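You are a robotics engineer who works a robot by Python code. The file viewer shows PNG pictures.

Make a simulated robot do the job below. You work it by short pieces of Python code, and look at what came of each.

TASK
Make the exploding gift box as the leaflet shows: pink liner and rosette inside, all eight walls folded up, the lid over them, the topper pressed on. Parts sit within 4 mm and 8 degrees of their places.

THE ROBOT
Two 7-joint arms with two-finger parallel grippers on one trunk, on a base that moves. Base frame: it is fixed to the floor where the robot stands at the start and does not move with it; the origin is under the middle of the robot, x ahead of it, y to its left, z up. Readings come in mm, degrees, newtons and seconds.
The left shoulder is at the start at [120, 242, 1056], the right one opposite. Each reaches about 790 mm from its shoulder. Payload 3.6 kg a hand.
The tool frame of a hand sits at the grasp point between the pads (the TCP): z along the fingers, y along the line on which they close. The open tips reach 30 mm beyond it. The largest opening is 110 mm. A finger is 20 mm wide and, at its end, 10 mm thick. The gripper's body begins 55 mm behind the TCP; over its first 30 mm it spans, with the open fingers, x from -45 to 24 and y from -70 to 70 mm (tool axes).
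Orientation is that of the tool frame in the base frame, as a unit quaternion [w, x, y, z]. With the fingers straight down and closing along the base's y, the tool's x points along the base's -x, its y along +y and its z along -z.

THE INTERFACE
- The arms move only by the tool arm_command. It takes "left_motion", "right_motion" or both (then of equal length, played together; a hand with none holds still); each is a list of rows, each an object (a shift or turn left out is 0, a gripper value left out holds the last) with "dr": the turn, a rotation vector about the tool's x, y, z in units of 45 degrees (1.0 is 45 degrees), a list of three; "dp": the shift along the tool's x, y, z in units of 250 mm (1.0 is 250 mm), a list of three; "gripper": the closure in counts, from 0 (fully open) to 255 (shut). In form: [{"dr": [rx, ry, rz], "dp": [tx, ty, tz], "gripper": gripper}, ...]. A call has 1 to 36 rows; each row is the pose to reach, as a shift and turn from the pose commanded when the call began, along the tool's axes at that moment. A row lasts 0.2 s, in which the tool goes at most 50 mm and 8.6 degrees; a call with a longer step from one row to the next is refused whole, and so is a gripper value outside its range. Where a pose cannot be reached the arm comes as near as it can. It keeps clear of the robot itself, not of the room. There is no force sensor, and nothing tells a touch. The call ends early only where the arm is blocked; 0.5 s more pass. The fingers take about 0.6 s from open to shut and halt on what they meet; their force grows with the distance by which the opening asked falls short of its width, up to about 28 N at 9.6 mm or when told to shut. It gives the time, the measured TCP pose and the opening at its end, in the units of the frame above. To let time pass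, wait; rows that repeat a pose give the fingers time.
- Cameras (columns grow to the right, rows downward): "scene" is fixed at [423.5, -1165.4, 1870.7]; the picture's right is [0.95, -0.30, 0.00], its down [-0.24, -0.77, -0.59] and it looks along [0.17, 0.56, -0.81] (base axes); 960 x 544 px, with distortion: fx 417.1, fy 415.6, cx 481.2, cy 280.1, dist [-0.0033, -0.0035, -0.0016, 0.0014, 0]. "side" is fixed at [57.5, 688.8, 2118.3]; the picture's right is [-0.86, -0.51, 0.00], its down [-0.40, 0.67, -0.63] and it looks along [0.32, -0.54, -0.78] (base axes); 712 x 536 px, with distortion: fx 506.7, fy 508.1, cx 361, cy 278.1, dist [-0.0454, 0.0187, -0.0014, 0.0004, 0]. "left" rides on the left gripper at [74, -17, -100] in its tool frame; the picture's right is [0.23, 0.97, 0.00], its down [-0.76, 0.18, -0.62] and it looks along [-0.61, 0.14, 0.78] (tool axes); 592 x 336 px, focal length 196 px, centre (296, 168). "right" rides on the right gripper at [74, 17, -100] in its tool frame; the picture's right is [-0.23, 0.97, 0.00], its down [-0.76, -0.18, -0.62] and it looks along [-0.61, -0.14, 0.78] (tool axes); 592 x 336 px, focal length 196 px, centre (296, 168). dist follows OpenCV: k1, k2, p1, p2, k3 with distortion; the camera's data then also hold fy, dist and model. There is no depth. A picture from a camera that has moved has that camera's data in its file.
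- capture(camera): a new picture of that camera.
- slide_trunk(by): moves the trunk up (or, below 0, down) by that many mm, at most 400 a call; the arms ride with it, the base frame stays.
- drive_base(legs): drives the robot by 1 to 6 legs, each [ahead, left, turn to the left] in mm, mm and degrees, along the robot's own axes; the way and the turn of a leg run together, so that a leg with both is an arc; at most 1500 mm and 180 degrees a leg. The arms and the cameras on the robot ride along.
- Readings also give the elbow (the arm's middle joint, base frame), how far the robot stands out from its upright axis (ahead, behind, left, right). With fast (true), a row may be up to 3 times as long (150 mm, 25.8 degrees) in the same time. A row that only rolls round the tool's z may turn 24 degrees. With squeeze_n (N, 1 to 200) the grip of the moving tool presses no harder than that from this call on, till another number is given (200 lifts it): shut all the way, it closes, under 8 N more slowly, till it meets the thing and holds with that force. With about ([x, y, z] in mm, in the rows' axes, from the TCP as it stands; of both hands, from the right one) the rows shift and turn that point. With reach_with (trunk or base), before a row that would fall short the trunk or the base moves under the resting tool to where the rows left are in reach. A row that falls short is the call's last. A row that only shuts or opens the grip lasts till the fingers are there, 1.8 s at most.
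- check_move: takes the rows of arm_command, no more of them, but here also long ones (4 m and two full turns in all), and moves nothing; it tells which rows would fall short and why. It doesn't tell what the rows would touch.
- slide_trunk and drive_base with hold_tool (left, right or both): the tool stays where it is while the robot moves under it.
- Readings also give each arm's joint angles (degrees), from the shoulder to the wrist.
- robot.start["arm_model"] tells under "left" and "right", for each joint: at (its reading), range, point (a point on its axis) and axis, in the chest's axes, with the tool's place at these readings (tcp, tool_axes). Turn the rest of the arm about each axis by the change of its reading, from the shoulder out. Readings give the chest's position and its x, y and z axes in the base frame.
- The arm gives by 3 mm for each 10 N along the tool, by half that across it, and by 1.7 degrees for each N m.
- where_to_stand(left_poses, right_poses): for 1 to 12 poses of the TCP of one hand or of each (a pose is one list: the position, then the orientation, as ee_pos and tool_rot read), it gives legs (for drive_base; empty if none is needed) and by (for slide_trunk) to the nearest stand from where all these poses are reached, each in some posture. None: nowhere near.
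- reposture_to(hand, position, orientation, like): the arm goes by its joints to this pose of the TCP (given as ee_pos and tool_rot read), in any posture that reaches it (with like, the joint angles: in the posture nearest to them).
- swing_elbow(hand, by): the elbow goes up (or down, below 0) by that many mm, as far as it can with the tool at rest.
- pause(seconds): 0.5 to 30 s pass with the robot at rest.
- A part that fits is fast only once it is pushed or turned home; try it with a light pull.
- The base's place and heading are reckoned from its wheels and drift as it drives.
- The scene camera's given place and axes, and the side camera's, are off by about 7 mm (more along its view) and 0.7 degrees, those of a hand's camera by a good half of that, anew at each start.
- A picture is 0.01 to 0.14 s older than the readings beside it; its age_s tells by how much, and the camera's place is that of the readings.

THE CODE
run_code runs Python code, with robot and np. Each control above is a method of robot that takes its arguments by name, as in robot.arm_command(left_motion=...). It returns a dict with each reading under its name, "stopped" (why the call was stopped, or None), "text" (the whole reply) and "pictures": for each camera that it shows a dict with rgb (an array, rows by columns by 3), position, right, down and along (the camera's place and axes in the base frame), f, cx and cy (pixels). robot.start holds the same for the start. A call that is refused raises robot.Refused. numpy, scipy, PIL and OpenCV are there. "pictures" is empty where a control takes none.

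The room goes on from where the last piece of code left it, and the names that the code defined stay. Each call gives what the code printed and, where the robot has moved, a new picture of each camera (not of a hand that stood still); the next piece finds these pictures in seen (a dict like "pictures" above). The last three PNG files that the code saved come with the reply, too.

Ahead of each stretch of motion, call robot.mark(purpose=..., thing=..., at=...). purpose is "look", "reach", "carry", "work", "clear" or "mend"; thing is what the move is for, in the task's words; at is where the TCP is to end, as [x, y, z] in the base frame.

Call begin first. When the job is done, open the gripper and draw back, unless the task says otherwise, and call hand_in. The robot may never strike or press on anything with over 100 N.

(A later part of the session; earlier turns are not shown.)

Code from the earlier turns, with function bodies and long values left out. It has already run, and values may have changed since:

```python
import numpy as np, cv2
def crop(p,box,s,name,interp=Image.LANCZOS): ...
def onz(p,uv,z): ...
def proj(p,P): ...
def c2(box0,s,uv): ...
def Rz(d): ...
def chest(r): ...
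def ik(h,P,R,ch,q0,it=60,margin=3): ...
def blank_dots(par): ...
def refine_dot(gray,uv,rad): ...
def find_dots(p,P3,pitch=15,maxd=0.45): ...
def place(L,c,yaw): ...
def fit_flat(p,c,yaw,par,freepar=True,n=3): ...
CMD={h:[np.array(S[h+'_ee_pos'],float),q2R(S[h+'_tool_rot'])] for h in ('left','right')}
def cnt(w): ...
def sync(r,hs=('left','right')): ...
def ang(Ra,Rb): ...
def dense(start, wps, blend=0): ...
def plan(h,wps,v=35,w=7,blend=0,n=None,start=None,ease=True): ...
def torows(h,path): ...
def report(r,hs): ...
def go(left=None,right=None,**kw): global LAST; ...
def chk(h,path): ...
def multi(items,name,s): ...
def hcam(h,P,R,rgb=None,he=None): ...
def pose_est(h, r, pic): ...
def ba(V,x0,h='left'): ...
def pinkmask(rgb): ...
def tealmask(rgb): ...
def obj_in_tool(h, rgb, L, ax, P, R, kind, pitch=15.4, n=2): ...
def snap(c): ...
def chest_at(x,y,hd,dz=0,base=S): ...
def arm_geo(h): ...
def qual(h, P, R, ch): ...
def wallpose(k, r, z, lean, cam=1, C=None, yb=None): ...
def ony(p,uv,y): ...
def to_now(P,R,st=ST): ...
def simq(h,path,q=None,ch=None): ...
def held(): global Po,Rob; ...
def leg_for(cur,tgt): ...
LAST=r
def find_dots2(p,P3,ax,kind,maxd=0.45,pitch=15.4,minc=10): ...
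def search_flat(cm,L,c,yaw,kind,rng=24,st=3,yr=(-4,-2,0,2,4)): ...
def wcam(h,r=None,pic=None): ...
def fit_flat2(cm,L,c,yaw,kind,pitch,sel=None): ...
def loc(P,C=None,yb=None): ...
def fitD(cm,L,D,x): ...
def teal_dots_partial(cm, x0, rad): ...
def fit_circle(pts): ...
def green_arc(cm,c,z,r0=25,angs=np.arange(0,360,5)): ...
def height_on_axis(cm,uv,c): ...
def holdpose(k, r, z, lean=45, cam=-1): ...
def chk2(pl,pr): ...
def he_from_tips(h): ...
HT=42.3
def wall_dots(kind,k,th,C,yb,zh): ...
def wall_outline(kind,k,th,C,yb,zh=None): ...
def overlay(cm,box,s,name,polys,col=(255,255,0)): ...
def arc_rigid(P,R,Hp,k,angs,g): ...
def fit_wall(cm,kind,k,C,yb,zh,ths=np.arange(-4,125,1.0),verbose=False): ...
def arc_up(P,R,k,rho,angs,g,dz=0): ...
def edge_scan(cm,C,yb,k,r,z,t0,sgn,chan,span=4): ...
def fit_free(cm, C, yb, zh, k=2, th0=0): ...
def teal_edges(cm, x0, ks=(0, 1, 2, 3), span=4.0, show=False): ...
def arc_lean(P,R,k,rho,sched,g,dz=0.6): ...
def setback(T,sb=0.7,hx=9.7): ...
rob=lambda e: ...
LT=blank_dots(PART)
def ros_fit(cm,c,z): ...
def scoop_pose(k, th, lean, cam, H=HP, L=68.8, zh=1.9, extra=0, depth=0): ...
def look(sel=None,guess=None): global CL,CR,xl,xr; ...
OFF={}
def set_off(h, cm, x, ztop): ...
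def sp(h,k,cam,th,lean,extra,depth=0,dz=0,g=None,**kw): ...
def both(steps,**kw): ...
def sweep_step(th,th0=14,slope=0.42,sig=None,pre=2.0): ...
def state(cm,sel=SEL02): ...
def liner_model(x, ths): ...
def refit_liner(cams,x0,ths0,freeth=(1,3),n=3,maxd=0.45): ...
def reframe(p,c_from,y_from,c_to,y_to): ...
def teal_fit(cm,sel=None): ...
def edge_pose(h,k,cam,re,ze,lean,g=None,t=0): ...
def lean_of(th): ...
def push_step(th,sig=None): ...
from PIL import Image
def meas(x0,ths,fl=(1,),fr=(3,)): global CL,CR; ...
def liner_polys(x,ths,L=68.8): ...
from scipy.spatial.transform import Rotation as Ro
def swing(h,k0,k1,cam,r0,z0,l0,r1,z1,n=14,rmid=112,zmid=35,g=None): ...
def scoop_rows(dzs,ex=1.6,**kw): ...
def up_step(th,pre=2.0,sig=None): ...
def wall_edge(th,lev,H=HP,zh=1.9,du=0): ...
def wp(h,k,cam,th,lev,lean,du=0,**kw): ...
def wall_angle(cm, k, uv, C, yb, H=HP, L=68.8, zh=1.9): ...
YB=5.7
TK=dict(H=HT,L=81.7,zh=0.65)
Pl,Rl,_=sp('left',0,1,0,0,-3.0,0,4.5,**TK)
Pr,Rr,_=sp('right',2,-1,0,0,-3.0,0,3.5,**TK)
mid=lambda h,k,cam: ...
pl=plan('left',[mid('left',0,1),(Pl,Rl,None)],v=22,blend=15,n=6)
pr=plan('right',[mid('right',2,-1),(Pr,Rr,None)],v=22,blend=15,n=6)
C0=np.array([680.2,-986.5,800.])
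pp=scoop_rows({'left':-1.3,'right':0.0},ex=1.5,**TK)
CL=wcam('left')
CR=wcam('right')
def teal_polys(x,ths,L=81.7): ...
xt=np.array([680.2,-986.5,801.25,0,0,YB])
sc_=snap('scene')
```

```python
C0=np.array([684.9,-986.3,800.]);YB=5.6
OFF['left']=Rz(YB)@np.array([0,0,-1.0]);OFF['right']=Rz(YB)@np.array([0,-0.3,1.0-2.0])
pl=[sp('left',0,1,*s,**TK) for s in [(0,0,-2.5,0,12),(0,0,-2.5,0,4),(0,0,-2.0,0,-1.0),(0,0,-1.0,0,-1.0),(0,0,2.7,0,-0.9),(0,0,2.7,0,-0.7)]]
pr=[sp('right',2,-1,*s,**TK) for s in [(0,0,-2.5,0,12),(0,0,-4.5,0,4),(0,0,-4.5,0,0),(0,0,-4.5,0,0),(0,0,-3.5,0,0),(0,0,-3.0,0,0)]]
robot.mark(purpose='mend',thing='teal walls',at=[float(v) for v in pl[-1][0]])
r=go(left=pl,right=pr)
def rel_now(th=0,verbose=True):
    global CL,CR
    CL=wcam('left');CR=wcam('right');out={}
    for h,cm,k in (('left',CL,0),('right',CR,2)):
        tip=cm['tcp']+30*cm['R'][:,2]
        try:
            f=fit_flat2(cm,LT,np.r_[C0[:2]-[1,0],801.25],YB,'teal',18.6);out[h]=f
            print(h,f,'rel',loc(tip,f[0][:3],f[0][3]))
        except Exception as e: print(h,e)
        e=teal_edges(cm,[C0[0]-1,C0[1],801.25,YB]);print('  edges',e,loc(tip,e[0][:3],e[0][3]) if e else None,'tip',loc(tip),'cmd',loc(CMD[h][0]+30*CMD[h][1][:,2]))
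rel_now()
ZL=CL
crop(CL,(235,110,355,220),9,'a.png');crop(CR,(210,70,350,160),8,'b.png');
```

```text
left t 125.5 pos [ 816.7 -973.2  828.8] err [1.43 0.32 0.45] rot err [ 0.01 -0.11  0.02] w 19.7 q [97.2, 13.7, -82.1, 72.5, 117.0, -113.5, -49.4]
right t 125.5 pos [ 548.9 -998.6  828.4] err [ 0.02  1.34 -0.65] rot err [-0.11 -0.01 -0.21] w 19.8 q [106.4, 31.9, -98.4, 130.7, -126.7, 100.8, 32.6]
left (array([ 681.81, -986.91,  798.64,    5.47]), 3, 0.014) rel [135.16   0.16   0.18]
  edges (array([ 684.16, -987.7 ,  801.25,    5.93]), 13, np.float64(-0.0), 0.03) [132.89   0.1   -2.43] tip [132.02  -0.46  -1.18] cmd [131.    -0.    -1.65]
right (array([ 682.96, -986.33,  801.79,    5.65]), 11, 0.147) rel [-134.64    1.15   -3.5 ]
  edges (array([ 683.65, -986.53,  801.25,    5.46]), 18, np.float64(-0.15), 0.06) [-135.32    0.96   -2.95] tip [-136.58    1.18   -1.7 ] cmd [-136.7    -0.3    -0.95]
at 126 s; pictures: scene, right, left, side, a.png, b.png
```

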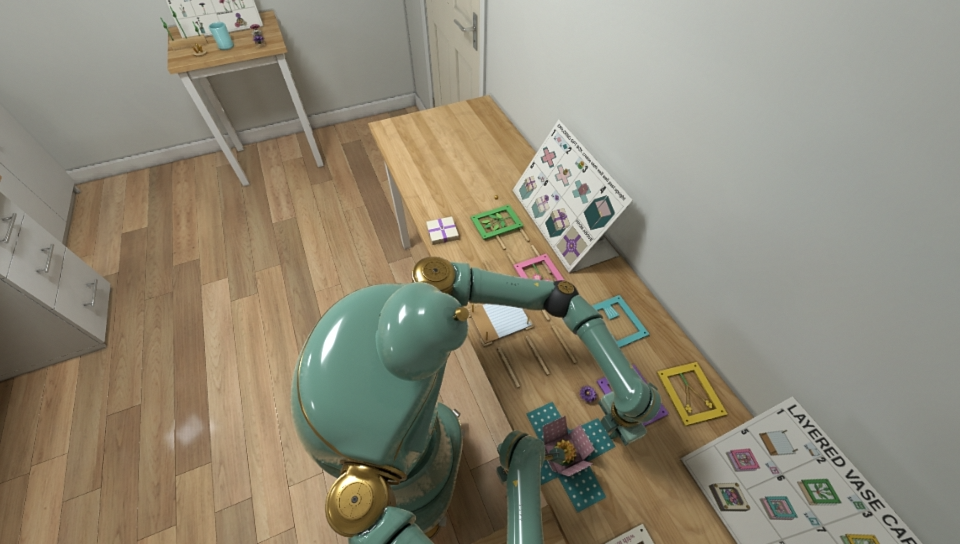

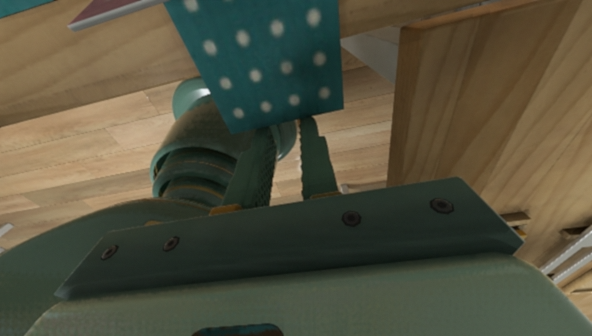

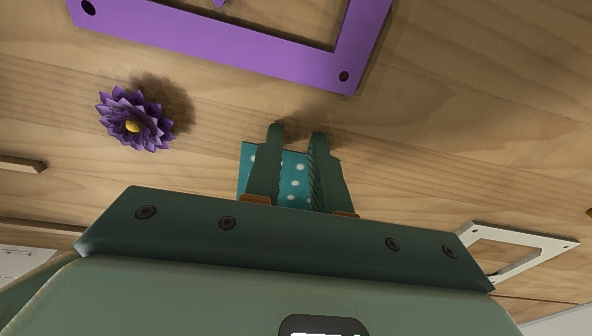

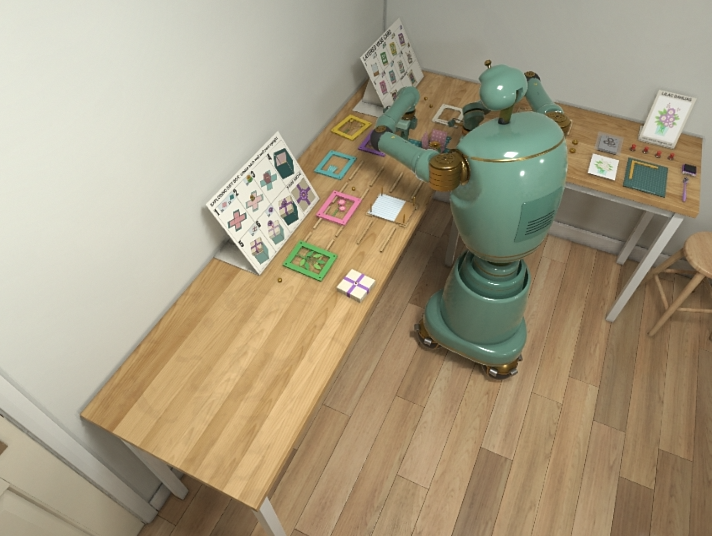

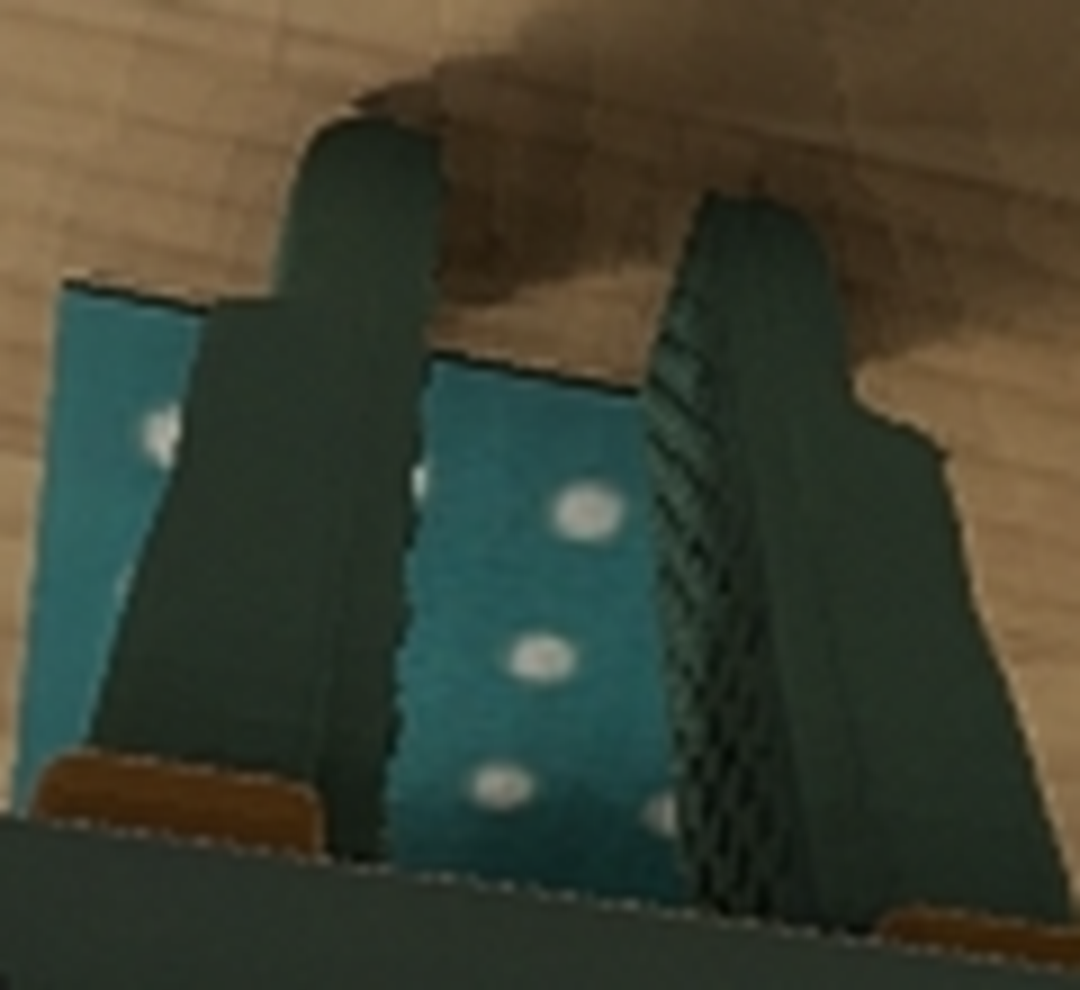

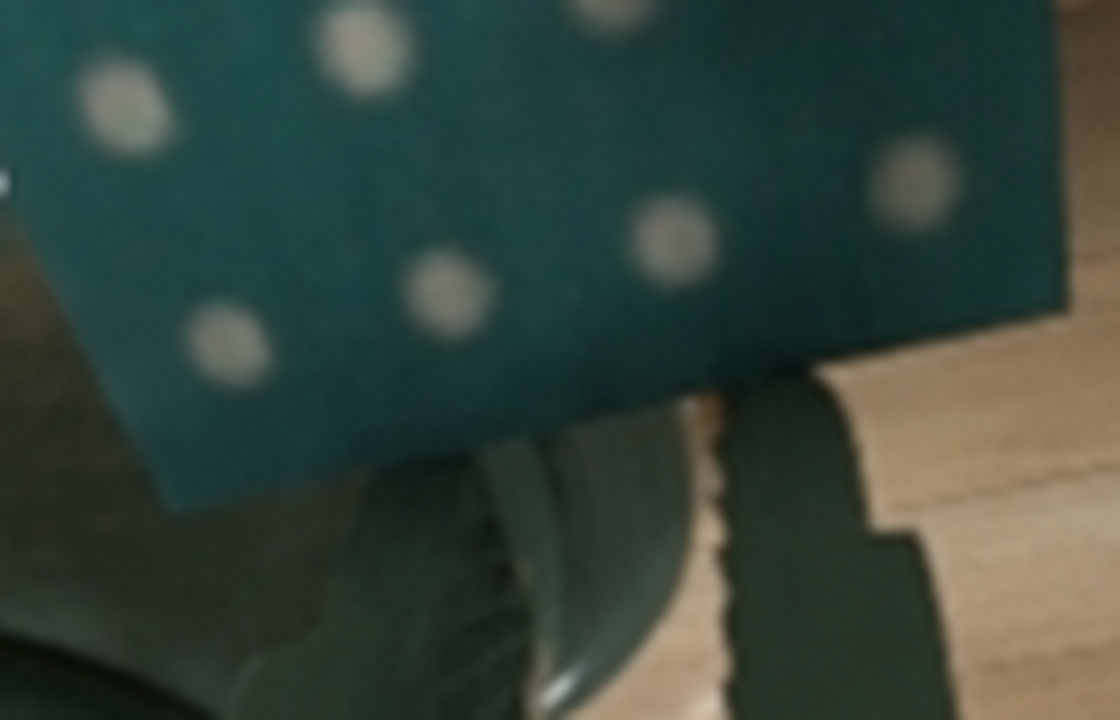

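```python
def dotpix(cm,guess,rad=4):
    a=cm['rgb'][...,0].astype(np.float32);out=[]
    for u,v in guess:
        for _ in range(3):
            x0,y0=int(round(u))-rad,int(round(v))-rad;w=a[y0:y0+2*rad+1,x0:x0+2*rad+1];w=np.clip(w-np.percentile(w,35)-8,0,None)
            yy,xx=np.mgrid[:2*rad+1,:2*rad+1];u=x0+(w*xx).sum()/w.sum();v=y0+(w*yy).sum()/w.sum()
        out.append((u,v))
    return np.array(out)
GL=[c2((235,110),9,p) for p in [(588,512),(543,658),(502,786)]];GRr=[c2((210,70),8,p) for p in [(228,343),(448,292),(675,240),(915,183)]]
dl0=dotpix(CL,GL,5);dr0=dotpix(CR,GRr,7);print(dl0,dr0)
pr=[sp('right',2,-1,*s,**TK) for s in [(0,0,-1.0,0,0),(0,0,-0.3,0,0)]]
robot.mark(purpose='work',thing='teal walls',at=[float(v) for v in pr[-1][0]])
r=go(right=pr)
rel_now()
print('left dots shift',dotpix(CL,dl0,5)-dl0,'right',dotpix(CR,dr0,7)-dr0)
print('px per mm outward',proj(CL,[C0+Rz(YB)@[113,5,1.25]])-proj(CL,[C0+Rz(YB)@[112,5,1.25]]),proj(CR,[C0+Rz(YB)@[-113,5,1.25]])-proj(CR,[C0+Rz(YB)@[-112,5,1.25]]))
```

```text
[[299.71 166.44]
 [294.63 182.63]
 [290.11 196.67]] [[238.13 112.51]
 [265.44 106.18]
 [293.63  99.5 ]
 [324.15  92.46]]
right t 126.0 pos [ 550.6 -998.2  828.1] err [-0.97  1.47 -0.95] rot err [-0.13  0.22 -0.1 ] w 19.9 q [106.4, 31.7, -98.4, 130.2, -126.4, 100.9, 32.3]
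left (array([ 682.42, -986.52,  798.53,    5.4 ]), 2, 0.008) rel [135.12   0.28   0.22]
  edges (array([ 684.63, -987.1 ,  801.25,    5.74]), 10, np.float64(0.0), 0.02) [132.98   0.27  -2.49] tip [132.63  -0.18  -1.24] cmd [131.    -0.    -1.65]
right (array([ 683.52, -986.51,  802.29,    5.69]), 11, 0.13) rel [-133.78    0.79   -3.39]
  edges (array([ 683.69, -985.83,  801.25,    6.03]), 20, np.float64(-0.11), 0.13) [-134.01    0.93   -2.35] tip [-135.17    0.51   -1.1 ] cmd [-134.     -0.3    -0.95]
left dots shift [[ 0.06 -0.01]
 [ 0.04  0.01]
 [ 0.03  0.03]] right [[ 0.02  1.34]
 [-0.08  1.38]
 [-0.22  1.47]
 [-0.36  1.6 ]]
px per mm outward [[ 0.24 -0.99]] [[0.47 1.49]]
at 126 s; pictures: scene, side
```

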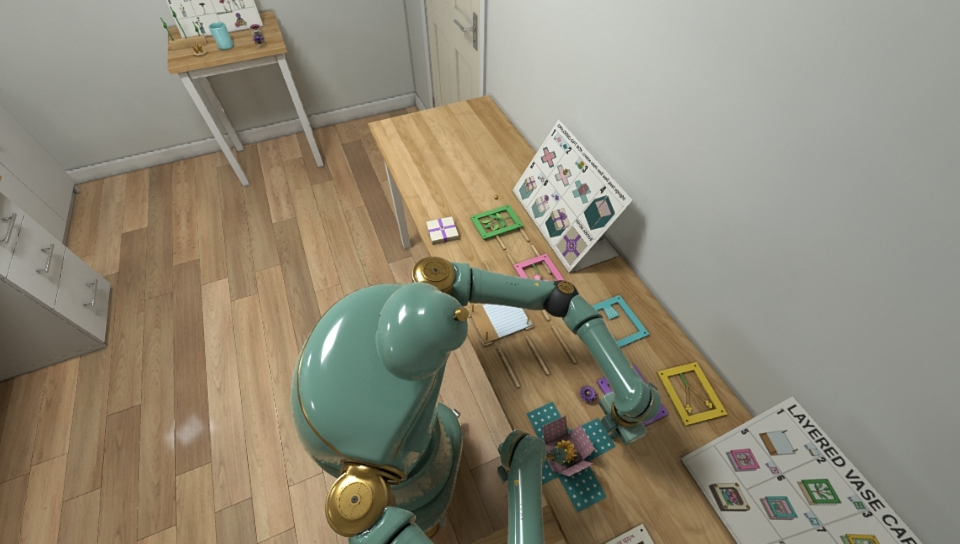

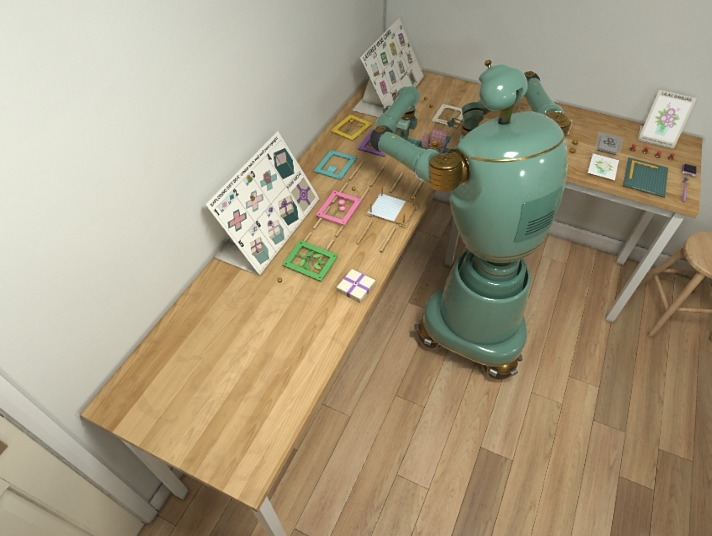

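```python
def shift(a,b,box):
    A=cv2.cvtColor(a['rgb'],cv2.COLOR_RGB2GRAY).astype(np.float32)[box[1]:box[3],box[0]:box[2]];B=cv2.cvtColor(b['rgb'],cv2.COLOR_RGB2GRAY).astype(np.float32)[box[1]:box[3],box[0]:box[2]]
    w=np.eye(2,3,dtype=np.float32);cc,w=cv2.findTransformECC(A,B,w,cv2.MOTION_TRANSLATION,(3,100,1e-6),None,3);return w[:,2].round(2),round(cc,3)
print('left bg',shift(ZL,CL,(320,55,375,105)),shift(ZL,CL,(90,80,180,155)),'teal corner',shift(ZL,CL,(232,134,254,160)))
crop(CL,(235,110,355,220),9,'a.png');crop(CR,(210,70,350,160),8,'b.png');
```

```text
left bg (array([-0.18,  0.85], dtype=float32), 0.981) (array([0.27, 0.66], dtype=float32), 0.995) teal corner (array([0.14, 0.18], dtype=float32), 0.975)
at 126 s; pictures: a.png, b.png
```

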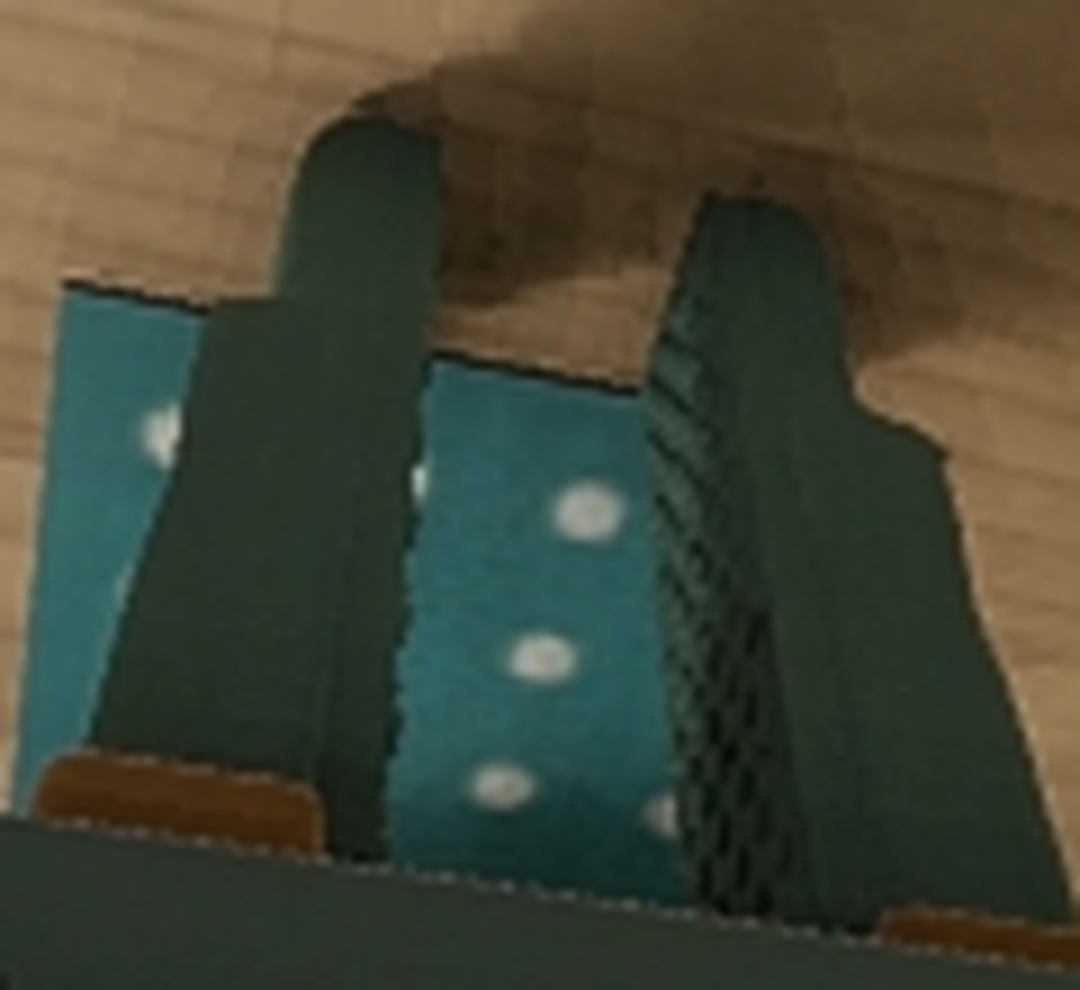

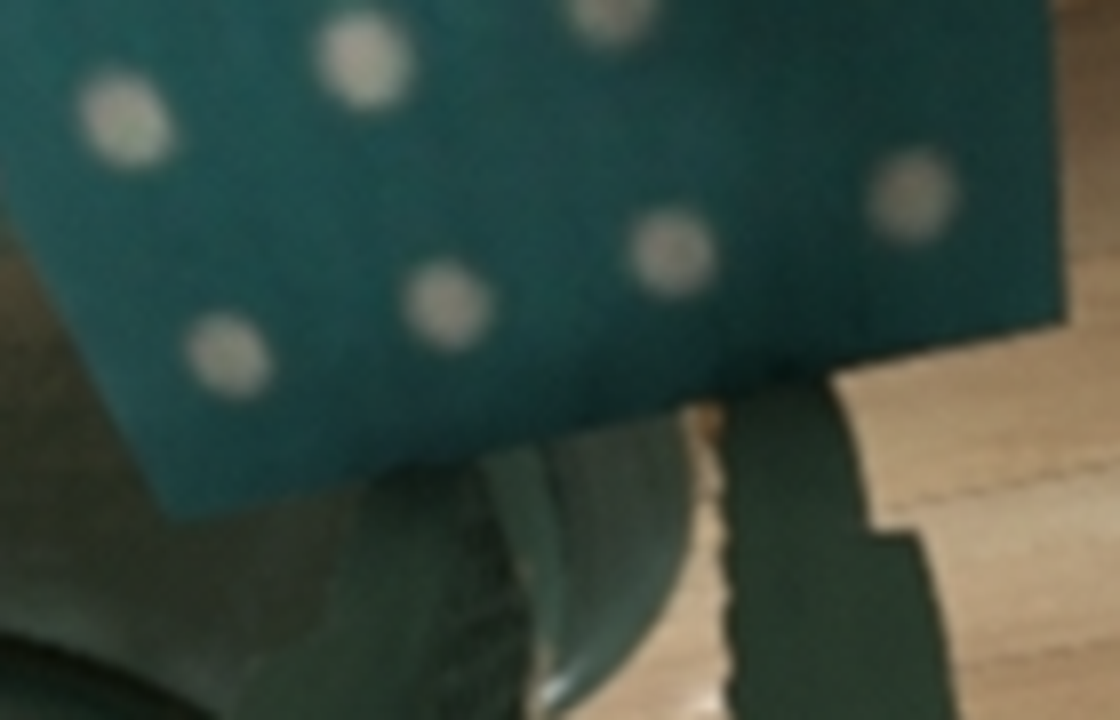

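```python
pl=[sp('left',0,1,*s,**TK) for s in [(0,0,2.8,0,0.3),(1.5,0,2.8,0,0),(3,0,2.8,0,0),(4.5,0,2.8,0,0)]]
pr=[sp('right',2,-1,*s,**TK) for s in [(0.5,0,-0.2,0,0),(1.5,0,-0.2,0,0),(3,0,-0.2,0,0),(4.5,0,-0.2,0,0)]]
robot.mark(purpose='work',thing='teal walls',at=[float(v) for v in pl[-1][0]])
r=go(left=pl,right=pr)
CL=wcam('left');CR=wcam('right')
print('left dots shift',dotpix(CL,dl0,5)-dl0,'right',dotpix(CR,dr0+[0,1.5],7)-dr0)
for cm in (CL,CR): print(loc(cm['tcp']+30*cm['R'][:,2]))
crop(CL,(235,110,355,220),9,'a.png');crop(CR,(210,70,350,160),8,'b.png');
```

```text
left t 127.1 pos [ 817.6 -972.6  836.5] err [2.62 0.95 1.26] rot err [ 0.13 -0.34  0.02] w 19.6 q [97.9, 13.9, -82.2, 73.0, 117.6, -114.0, -48.7]
right t 127.1 pos [ 552.2 -998.8  834. ] err [ 0.33  0.84 -1.48] rot err [-0.13  0.34  0.02] w 19.9 q [107.1, 31.7, -97.8, 130.1, -125.5, 101.4, 31.8]
left dots shift [[ 0.08 -0.65]
 [ 0.17 -1.61]
 [ 0.26 -2.54]] right [[ 0.33  0.93]
 [ 0.04  0.93]
 [-0.32  0.94]
 [-0.67  1.02]]
[132.62   0.22   5.98]
[-134.18    0.21    4.19]
at 127 s; pictures: scene, right, left, side, a.png, b.png
```

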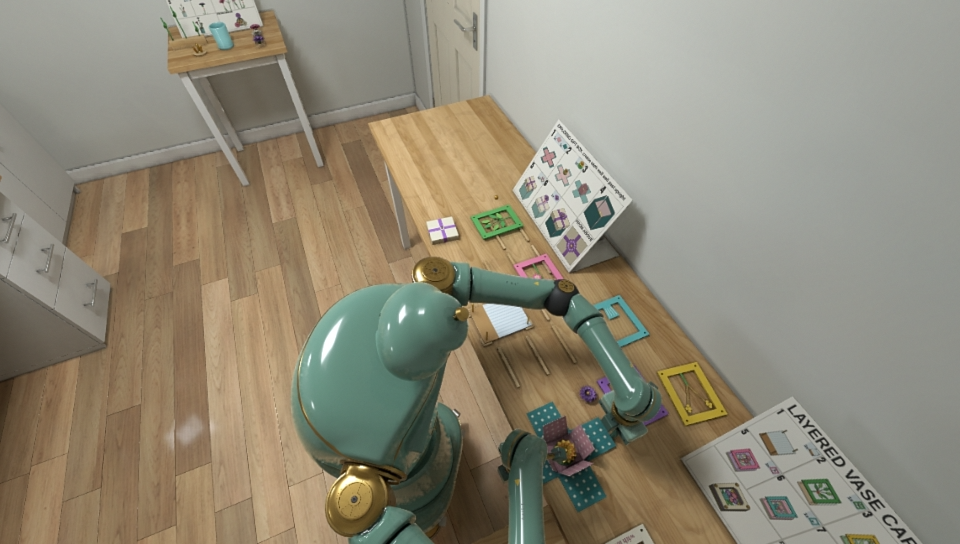

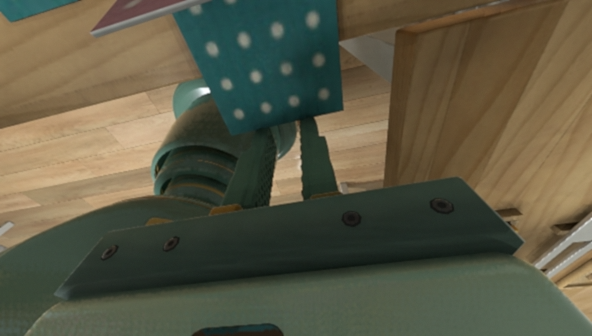

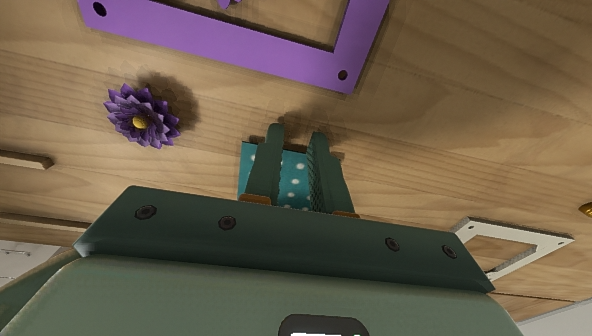

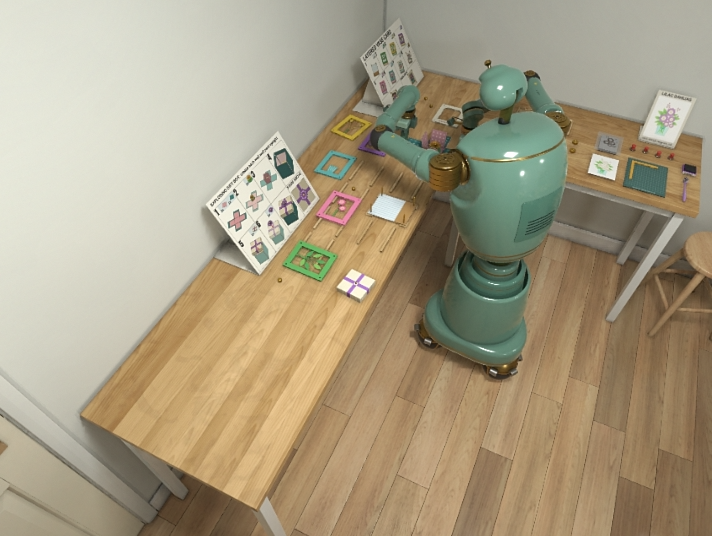

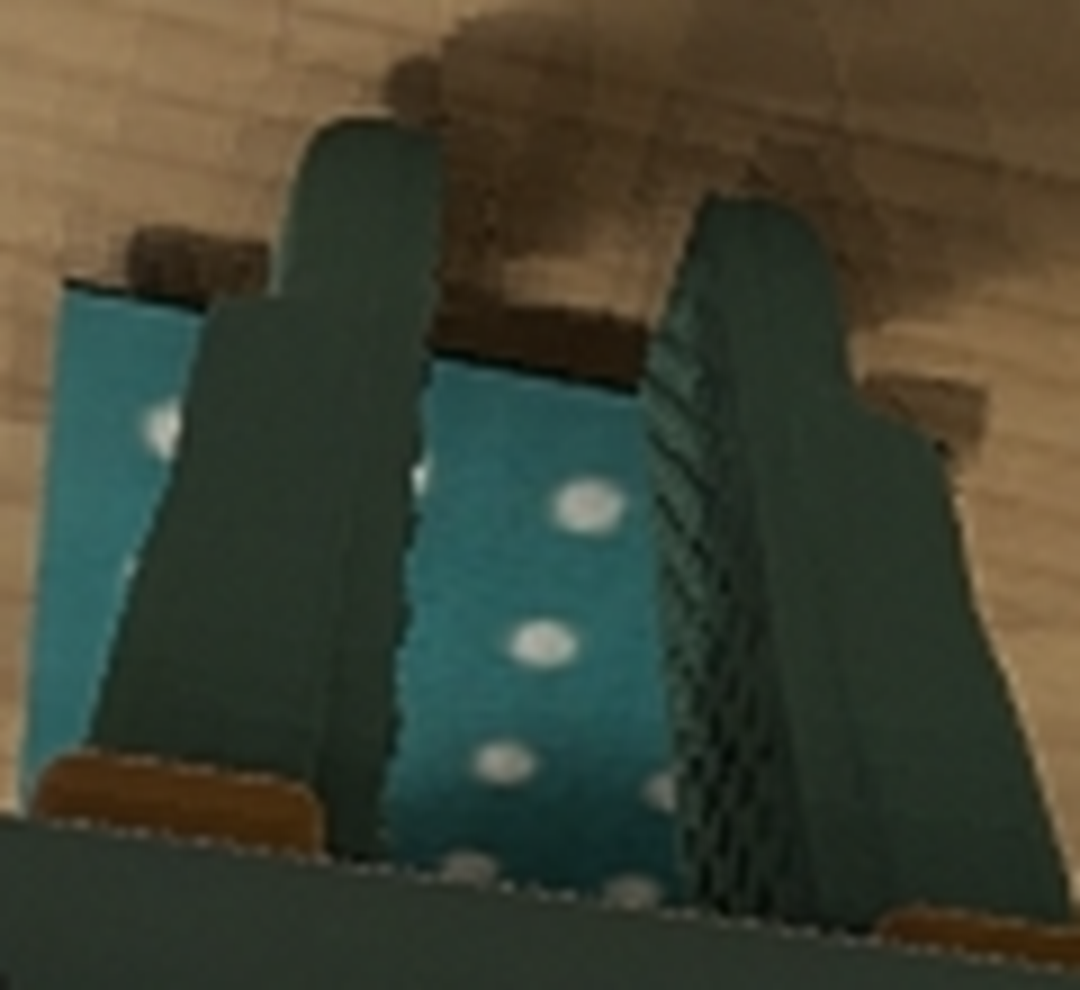

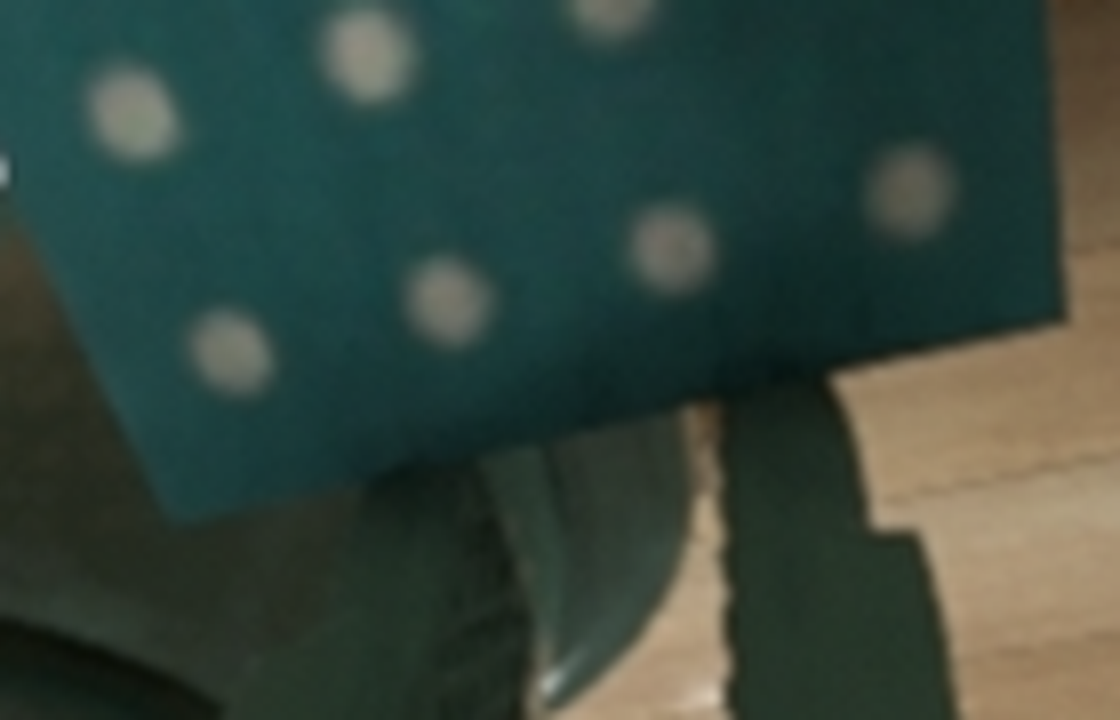

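```python
S=[(7,0.1),(9.5,0.2),(12,0.3)]
pl=[sp('left',0,1,t,0,2.8+e,0,0,**TK) for t,e in S];pr=[sp('right',2,-1,t,0,-0.2+e,0,0,**TK) for t,e in S]
robot.mark(purpose='work',thing='teal walls',at=[float(v) for v in pl[-1][0]])
C1=CL
r=go(left=pl,right=pr)
CL=wcam('left');CR=wcam('right')
print('teal corner',shift(C1,CL,(236,136,252,148)),'edge',shift(C1,CL,(285,146,303,158)))
for cm in (CL,CR): print(loc(cm['tcp']+30*cm['R'][:,2]))
crop(CL,(235,110,355,220),9,'a.png');crop(CR,(210,70,350,160),8,'b.png');
```

```text
left t 128.1 pos [ 814.8 -974.2  844.8] err [ 1.51 -0.49 -0.6 ] rot err [ 0.02 -0.34  0.02] w 19.4 q [99.0, 13.9, -82.2, 73.4, 119.2, -115.0, -47.8]
right t 128.1 pos [ 553.2 -998.5  844.5] err [-0.42  0.97 -1.53] rot err [-0.13  0.22  0.02] w 19.9 q [108.4, 31.6, -96.6, 130.0, -123.9, 102.4, 31.3]
teal corner (array([-1.05,  1.8 ], dtype=float32), 0.775) edge (array([4.56, 2.03], dtype=float32), 0.989)
[130.31  -0.71  15.28]
[-132.61    0.58   15.45]
at 128 s; pictures: scene, right, left, side, a.png, b.png
```

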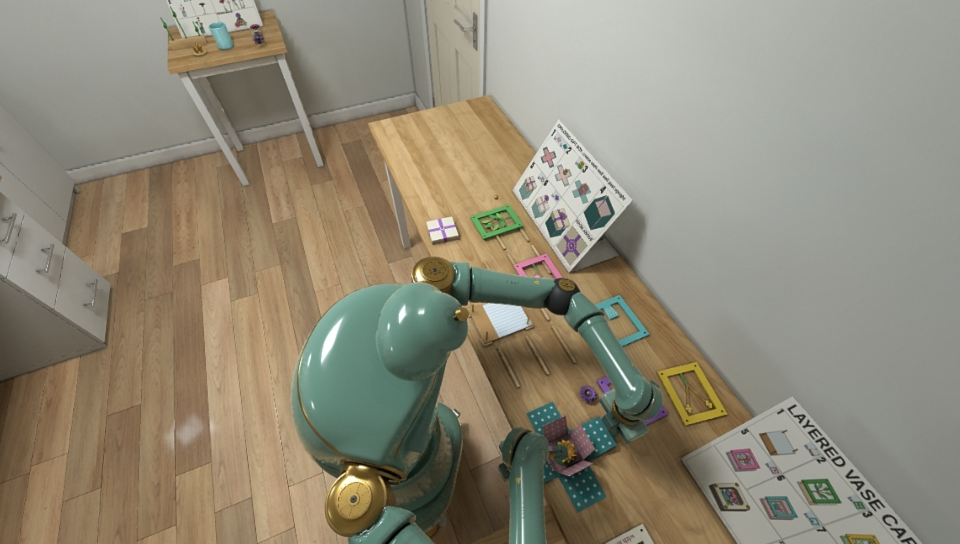

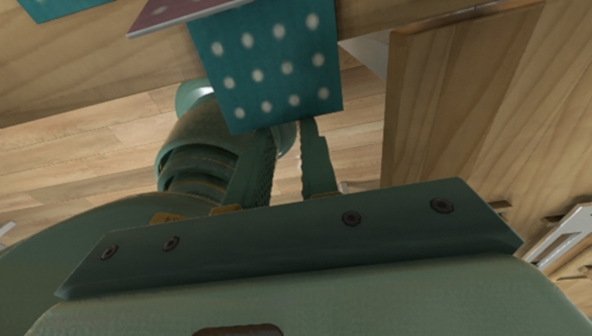

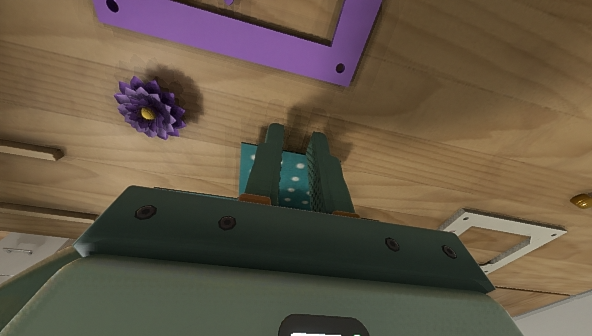

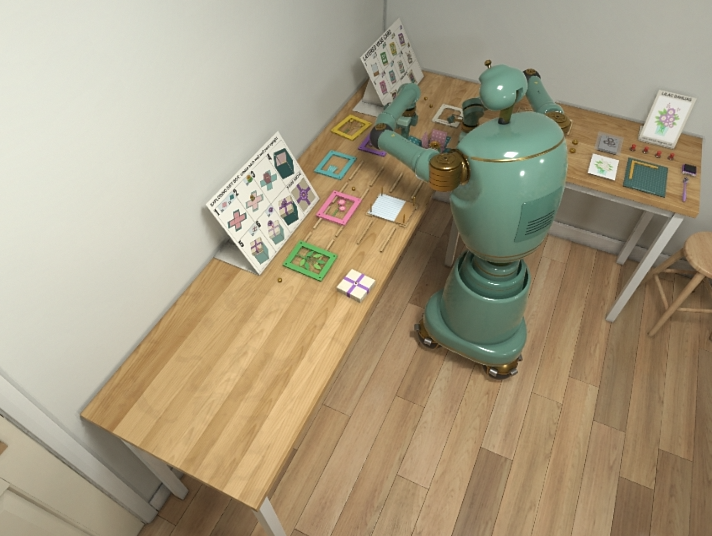

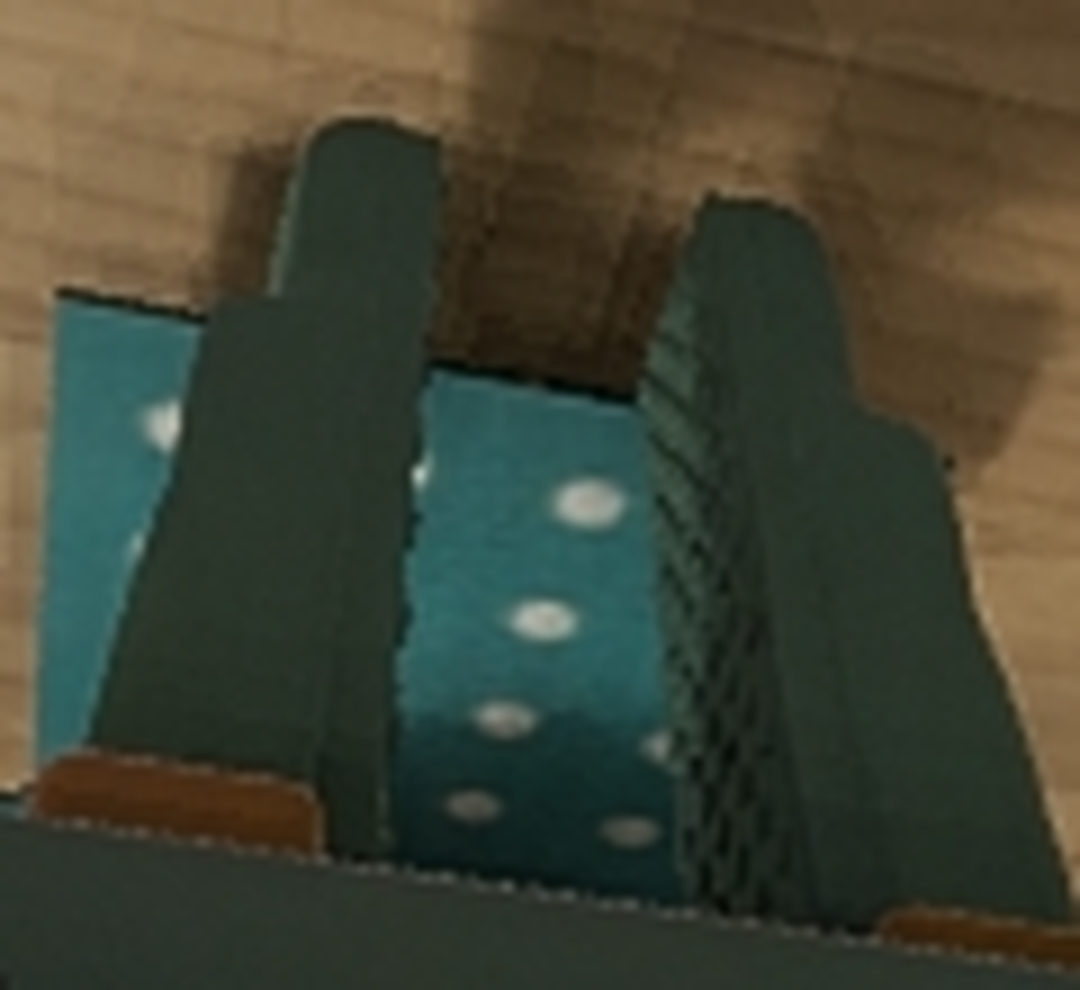

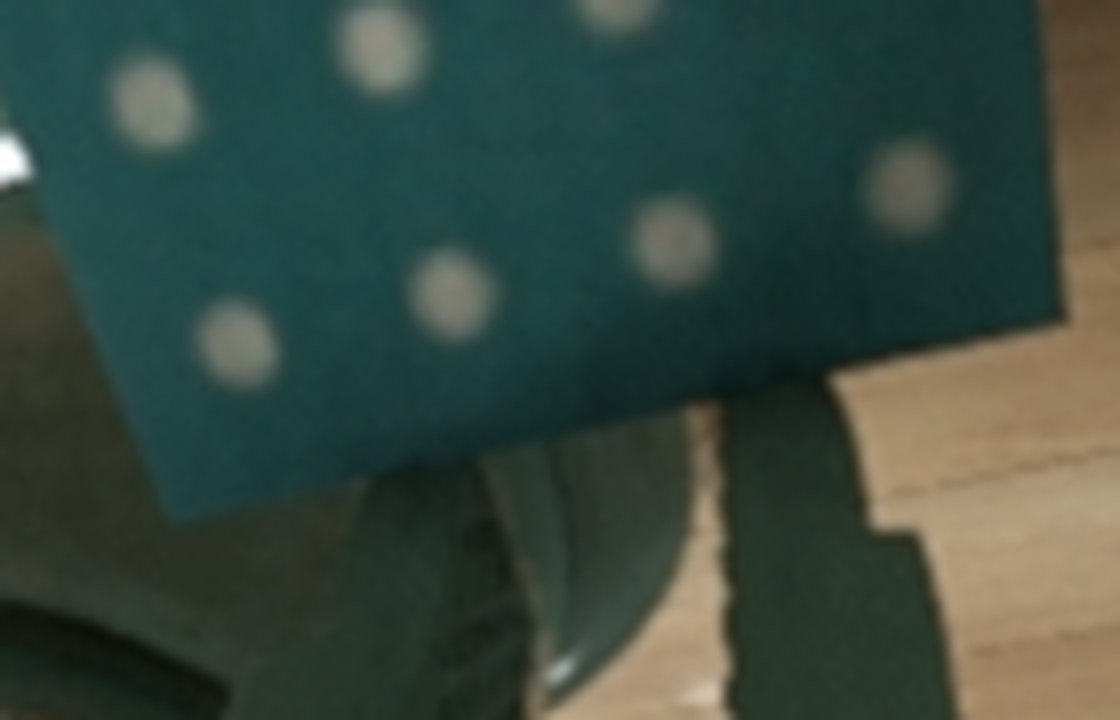

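```python
C0=C0+Rz(YB)@[-1.5,0,0]
ths=(15,18,22,27,33,40,47,54,61,68,75,81,86)
pl=[sp('left',0,1,*up_step(t),**TK) for t in ths]
pr=[]
for t in ths:
    P,R,g=sp('right',2,-1,*up_step(t),**TK);pr.append((P+[0,0,np.interp(t,[30,70],[0,2.0])],R,g))
print(chk2(pl,pr))
robot.mark(purpose='work',thing='teal walls',at=[float(v) for v in pl[-1][0]])
r=go(left=pl,right=pr)
OFF['right']=OFF['right']+[0,0,2.0]
CL=wcam('left');CR=wcam('right')
for cm in (CL,CR): print(loc(cm['tcp']+30*cm['R'][:,2]))
side=[i for i in range(64) if i//16 in (1,3)]
print(len(LT),teal_fit(CL,side),teal_fit(CR,side))
Image.fromarray(np.vstack([CL['rgb'],CR['rgb']])).resize((592*2,336*4),Image.LANCZOS).save('both.png')
```

```text
every row is in reach
left t 131.2 pos [ 748.8 -981.   895.6] err [-0.11 -0.98  1.87] rot err [-0.09 -0.28 -0.14] w 19.4 q [102.3, 13.6, -79.8, 75.3, 140.5, -117.9, -42.2]
right t 131.2 pos [ 618.6 -991.6  897.5] err [0.66 1.57 1.77] rot err [ 0.17 -0.19  0.22] w 19.8 q [111.4, 31.1, -90.6, 128.2, -130.1, 96.7, 33.6]
[56.66 -0.69 66.74]
[-56.6    0.74  69.36]
64 (array([ 683.57, -987.1 ,  802.26,    5.4 ]), 22, 0.059) (array([ 683.7 , -986.74,  802.64,    5.74]), 9, 0.089)
at 131 s; pictures: scene, right, left, side, both.png
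```

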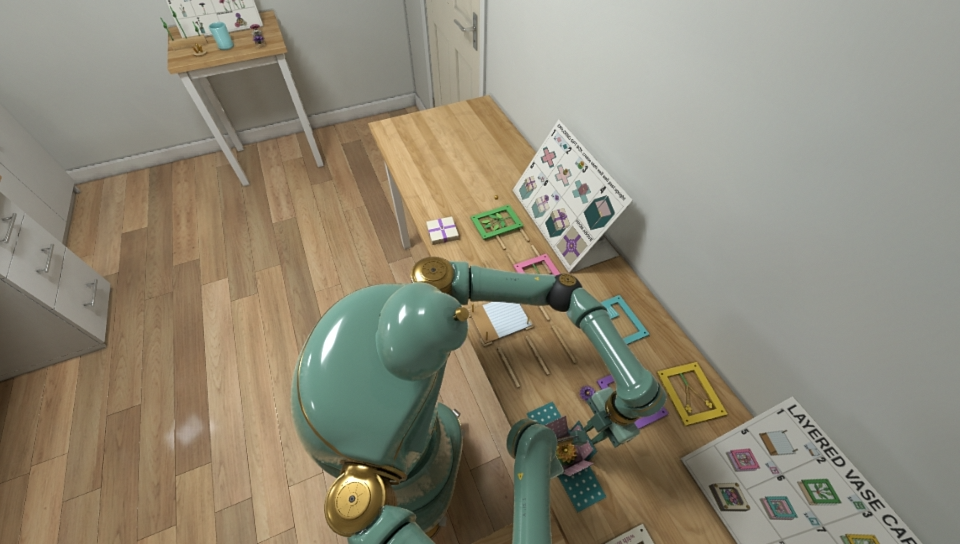

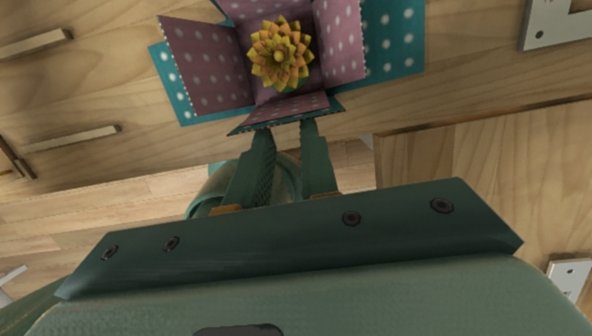

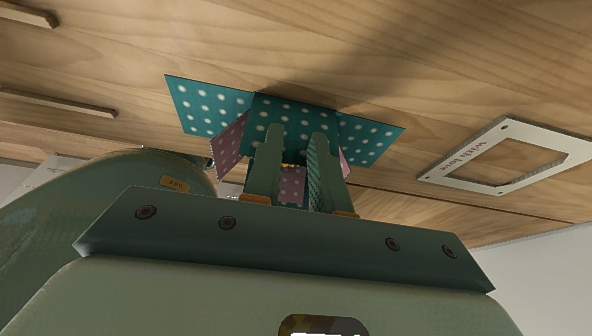

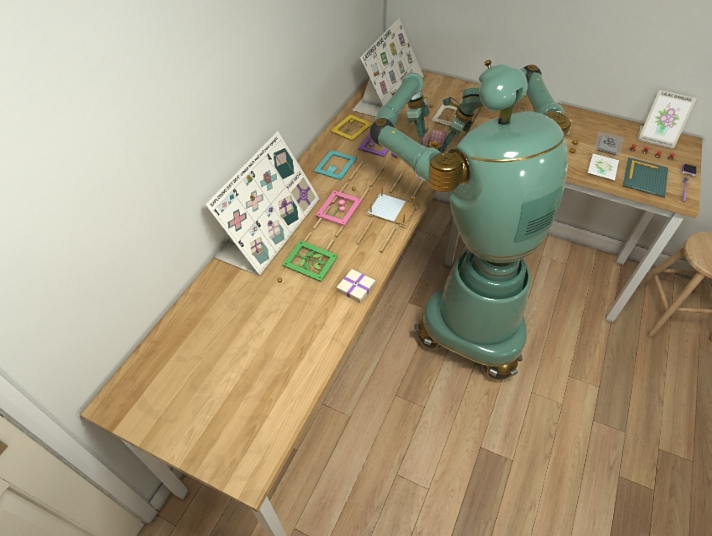

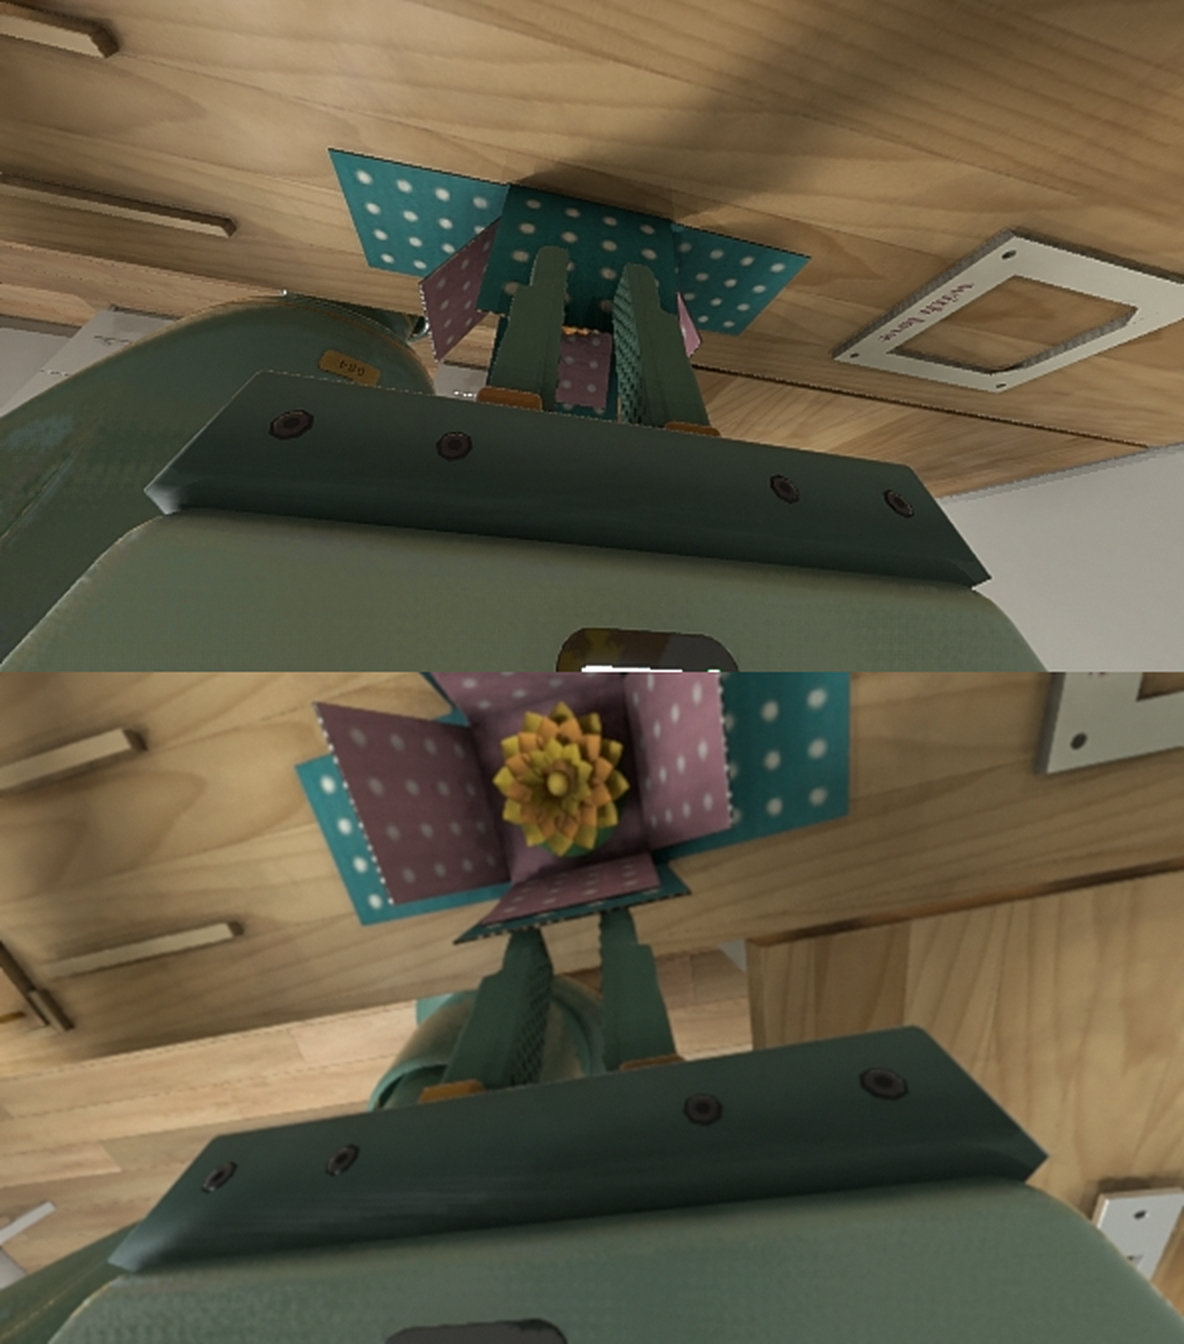

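```python
x,t=refit_liner([CR],[684.0,-985.8,803,0,0,5.5],[80,64,80,71],freeth=(0,1,2,3))
tf=teal_fit(CR,side)[0];print('liner rel teal',loc(x[:3],tf[:3],tf[3]))
overlay(CR,(140,0,380,150),5,'a.png',liner_polys(x,t)+teal_polys(np.r_[tf[:3],0,0,tf[3]],[86,0,86,0]))
for z in (826,829,832): print(z,loc(onz(CR,(278.5,55.5),z+0.7),x[:3],x[5]))
xl,tl=refit_liner([CL],[684.0,-985.8,803,0,0,5.5],[80,64,80,71],freeth=(1,2,3))
tfl=teal_fit(CL,side)[0];print('liner rel teal',loc(xl[:3],tfl[:3],tfl[3]))
```

```text
liner [ 683.8  -985.57  804.13   -0.1     0.2     5.66] walls [81.91 64.   80.91 71.02] n [2, 16, 10, 9] res 0.08
liner rel teal [0.21 1.15 1.48]
826 [-1.08 -1.05 22.57]
829 [-1.59 -1.37 25.57]
832 [-2.09 -1.69 28.57]
liner [ 683.71 -985.78  803.85   -0.84   -0.18    5.63] walls [80.   64.59 83.4  71.  ] n [0, 8, 3, 0] res 0.04
liner rel teal [0.26 1.3  1.59]
at 131 s; pictures: a.png
```

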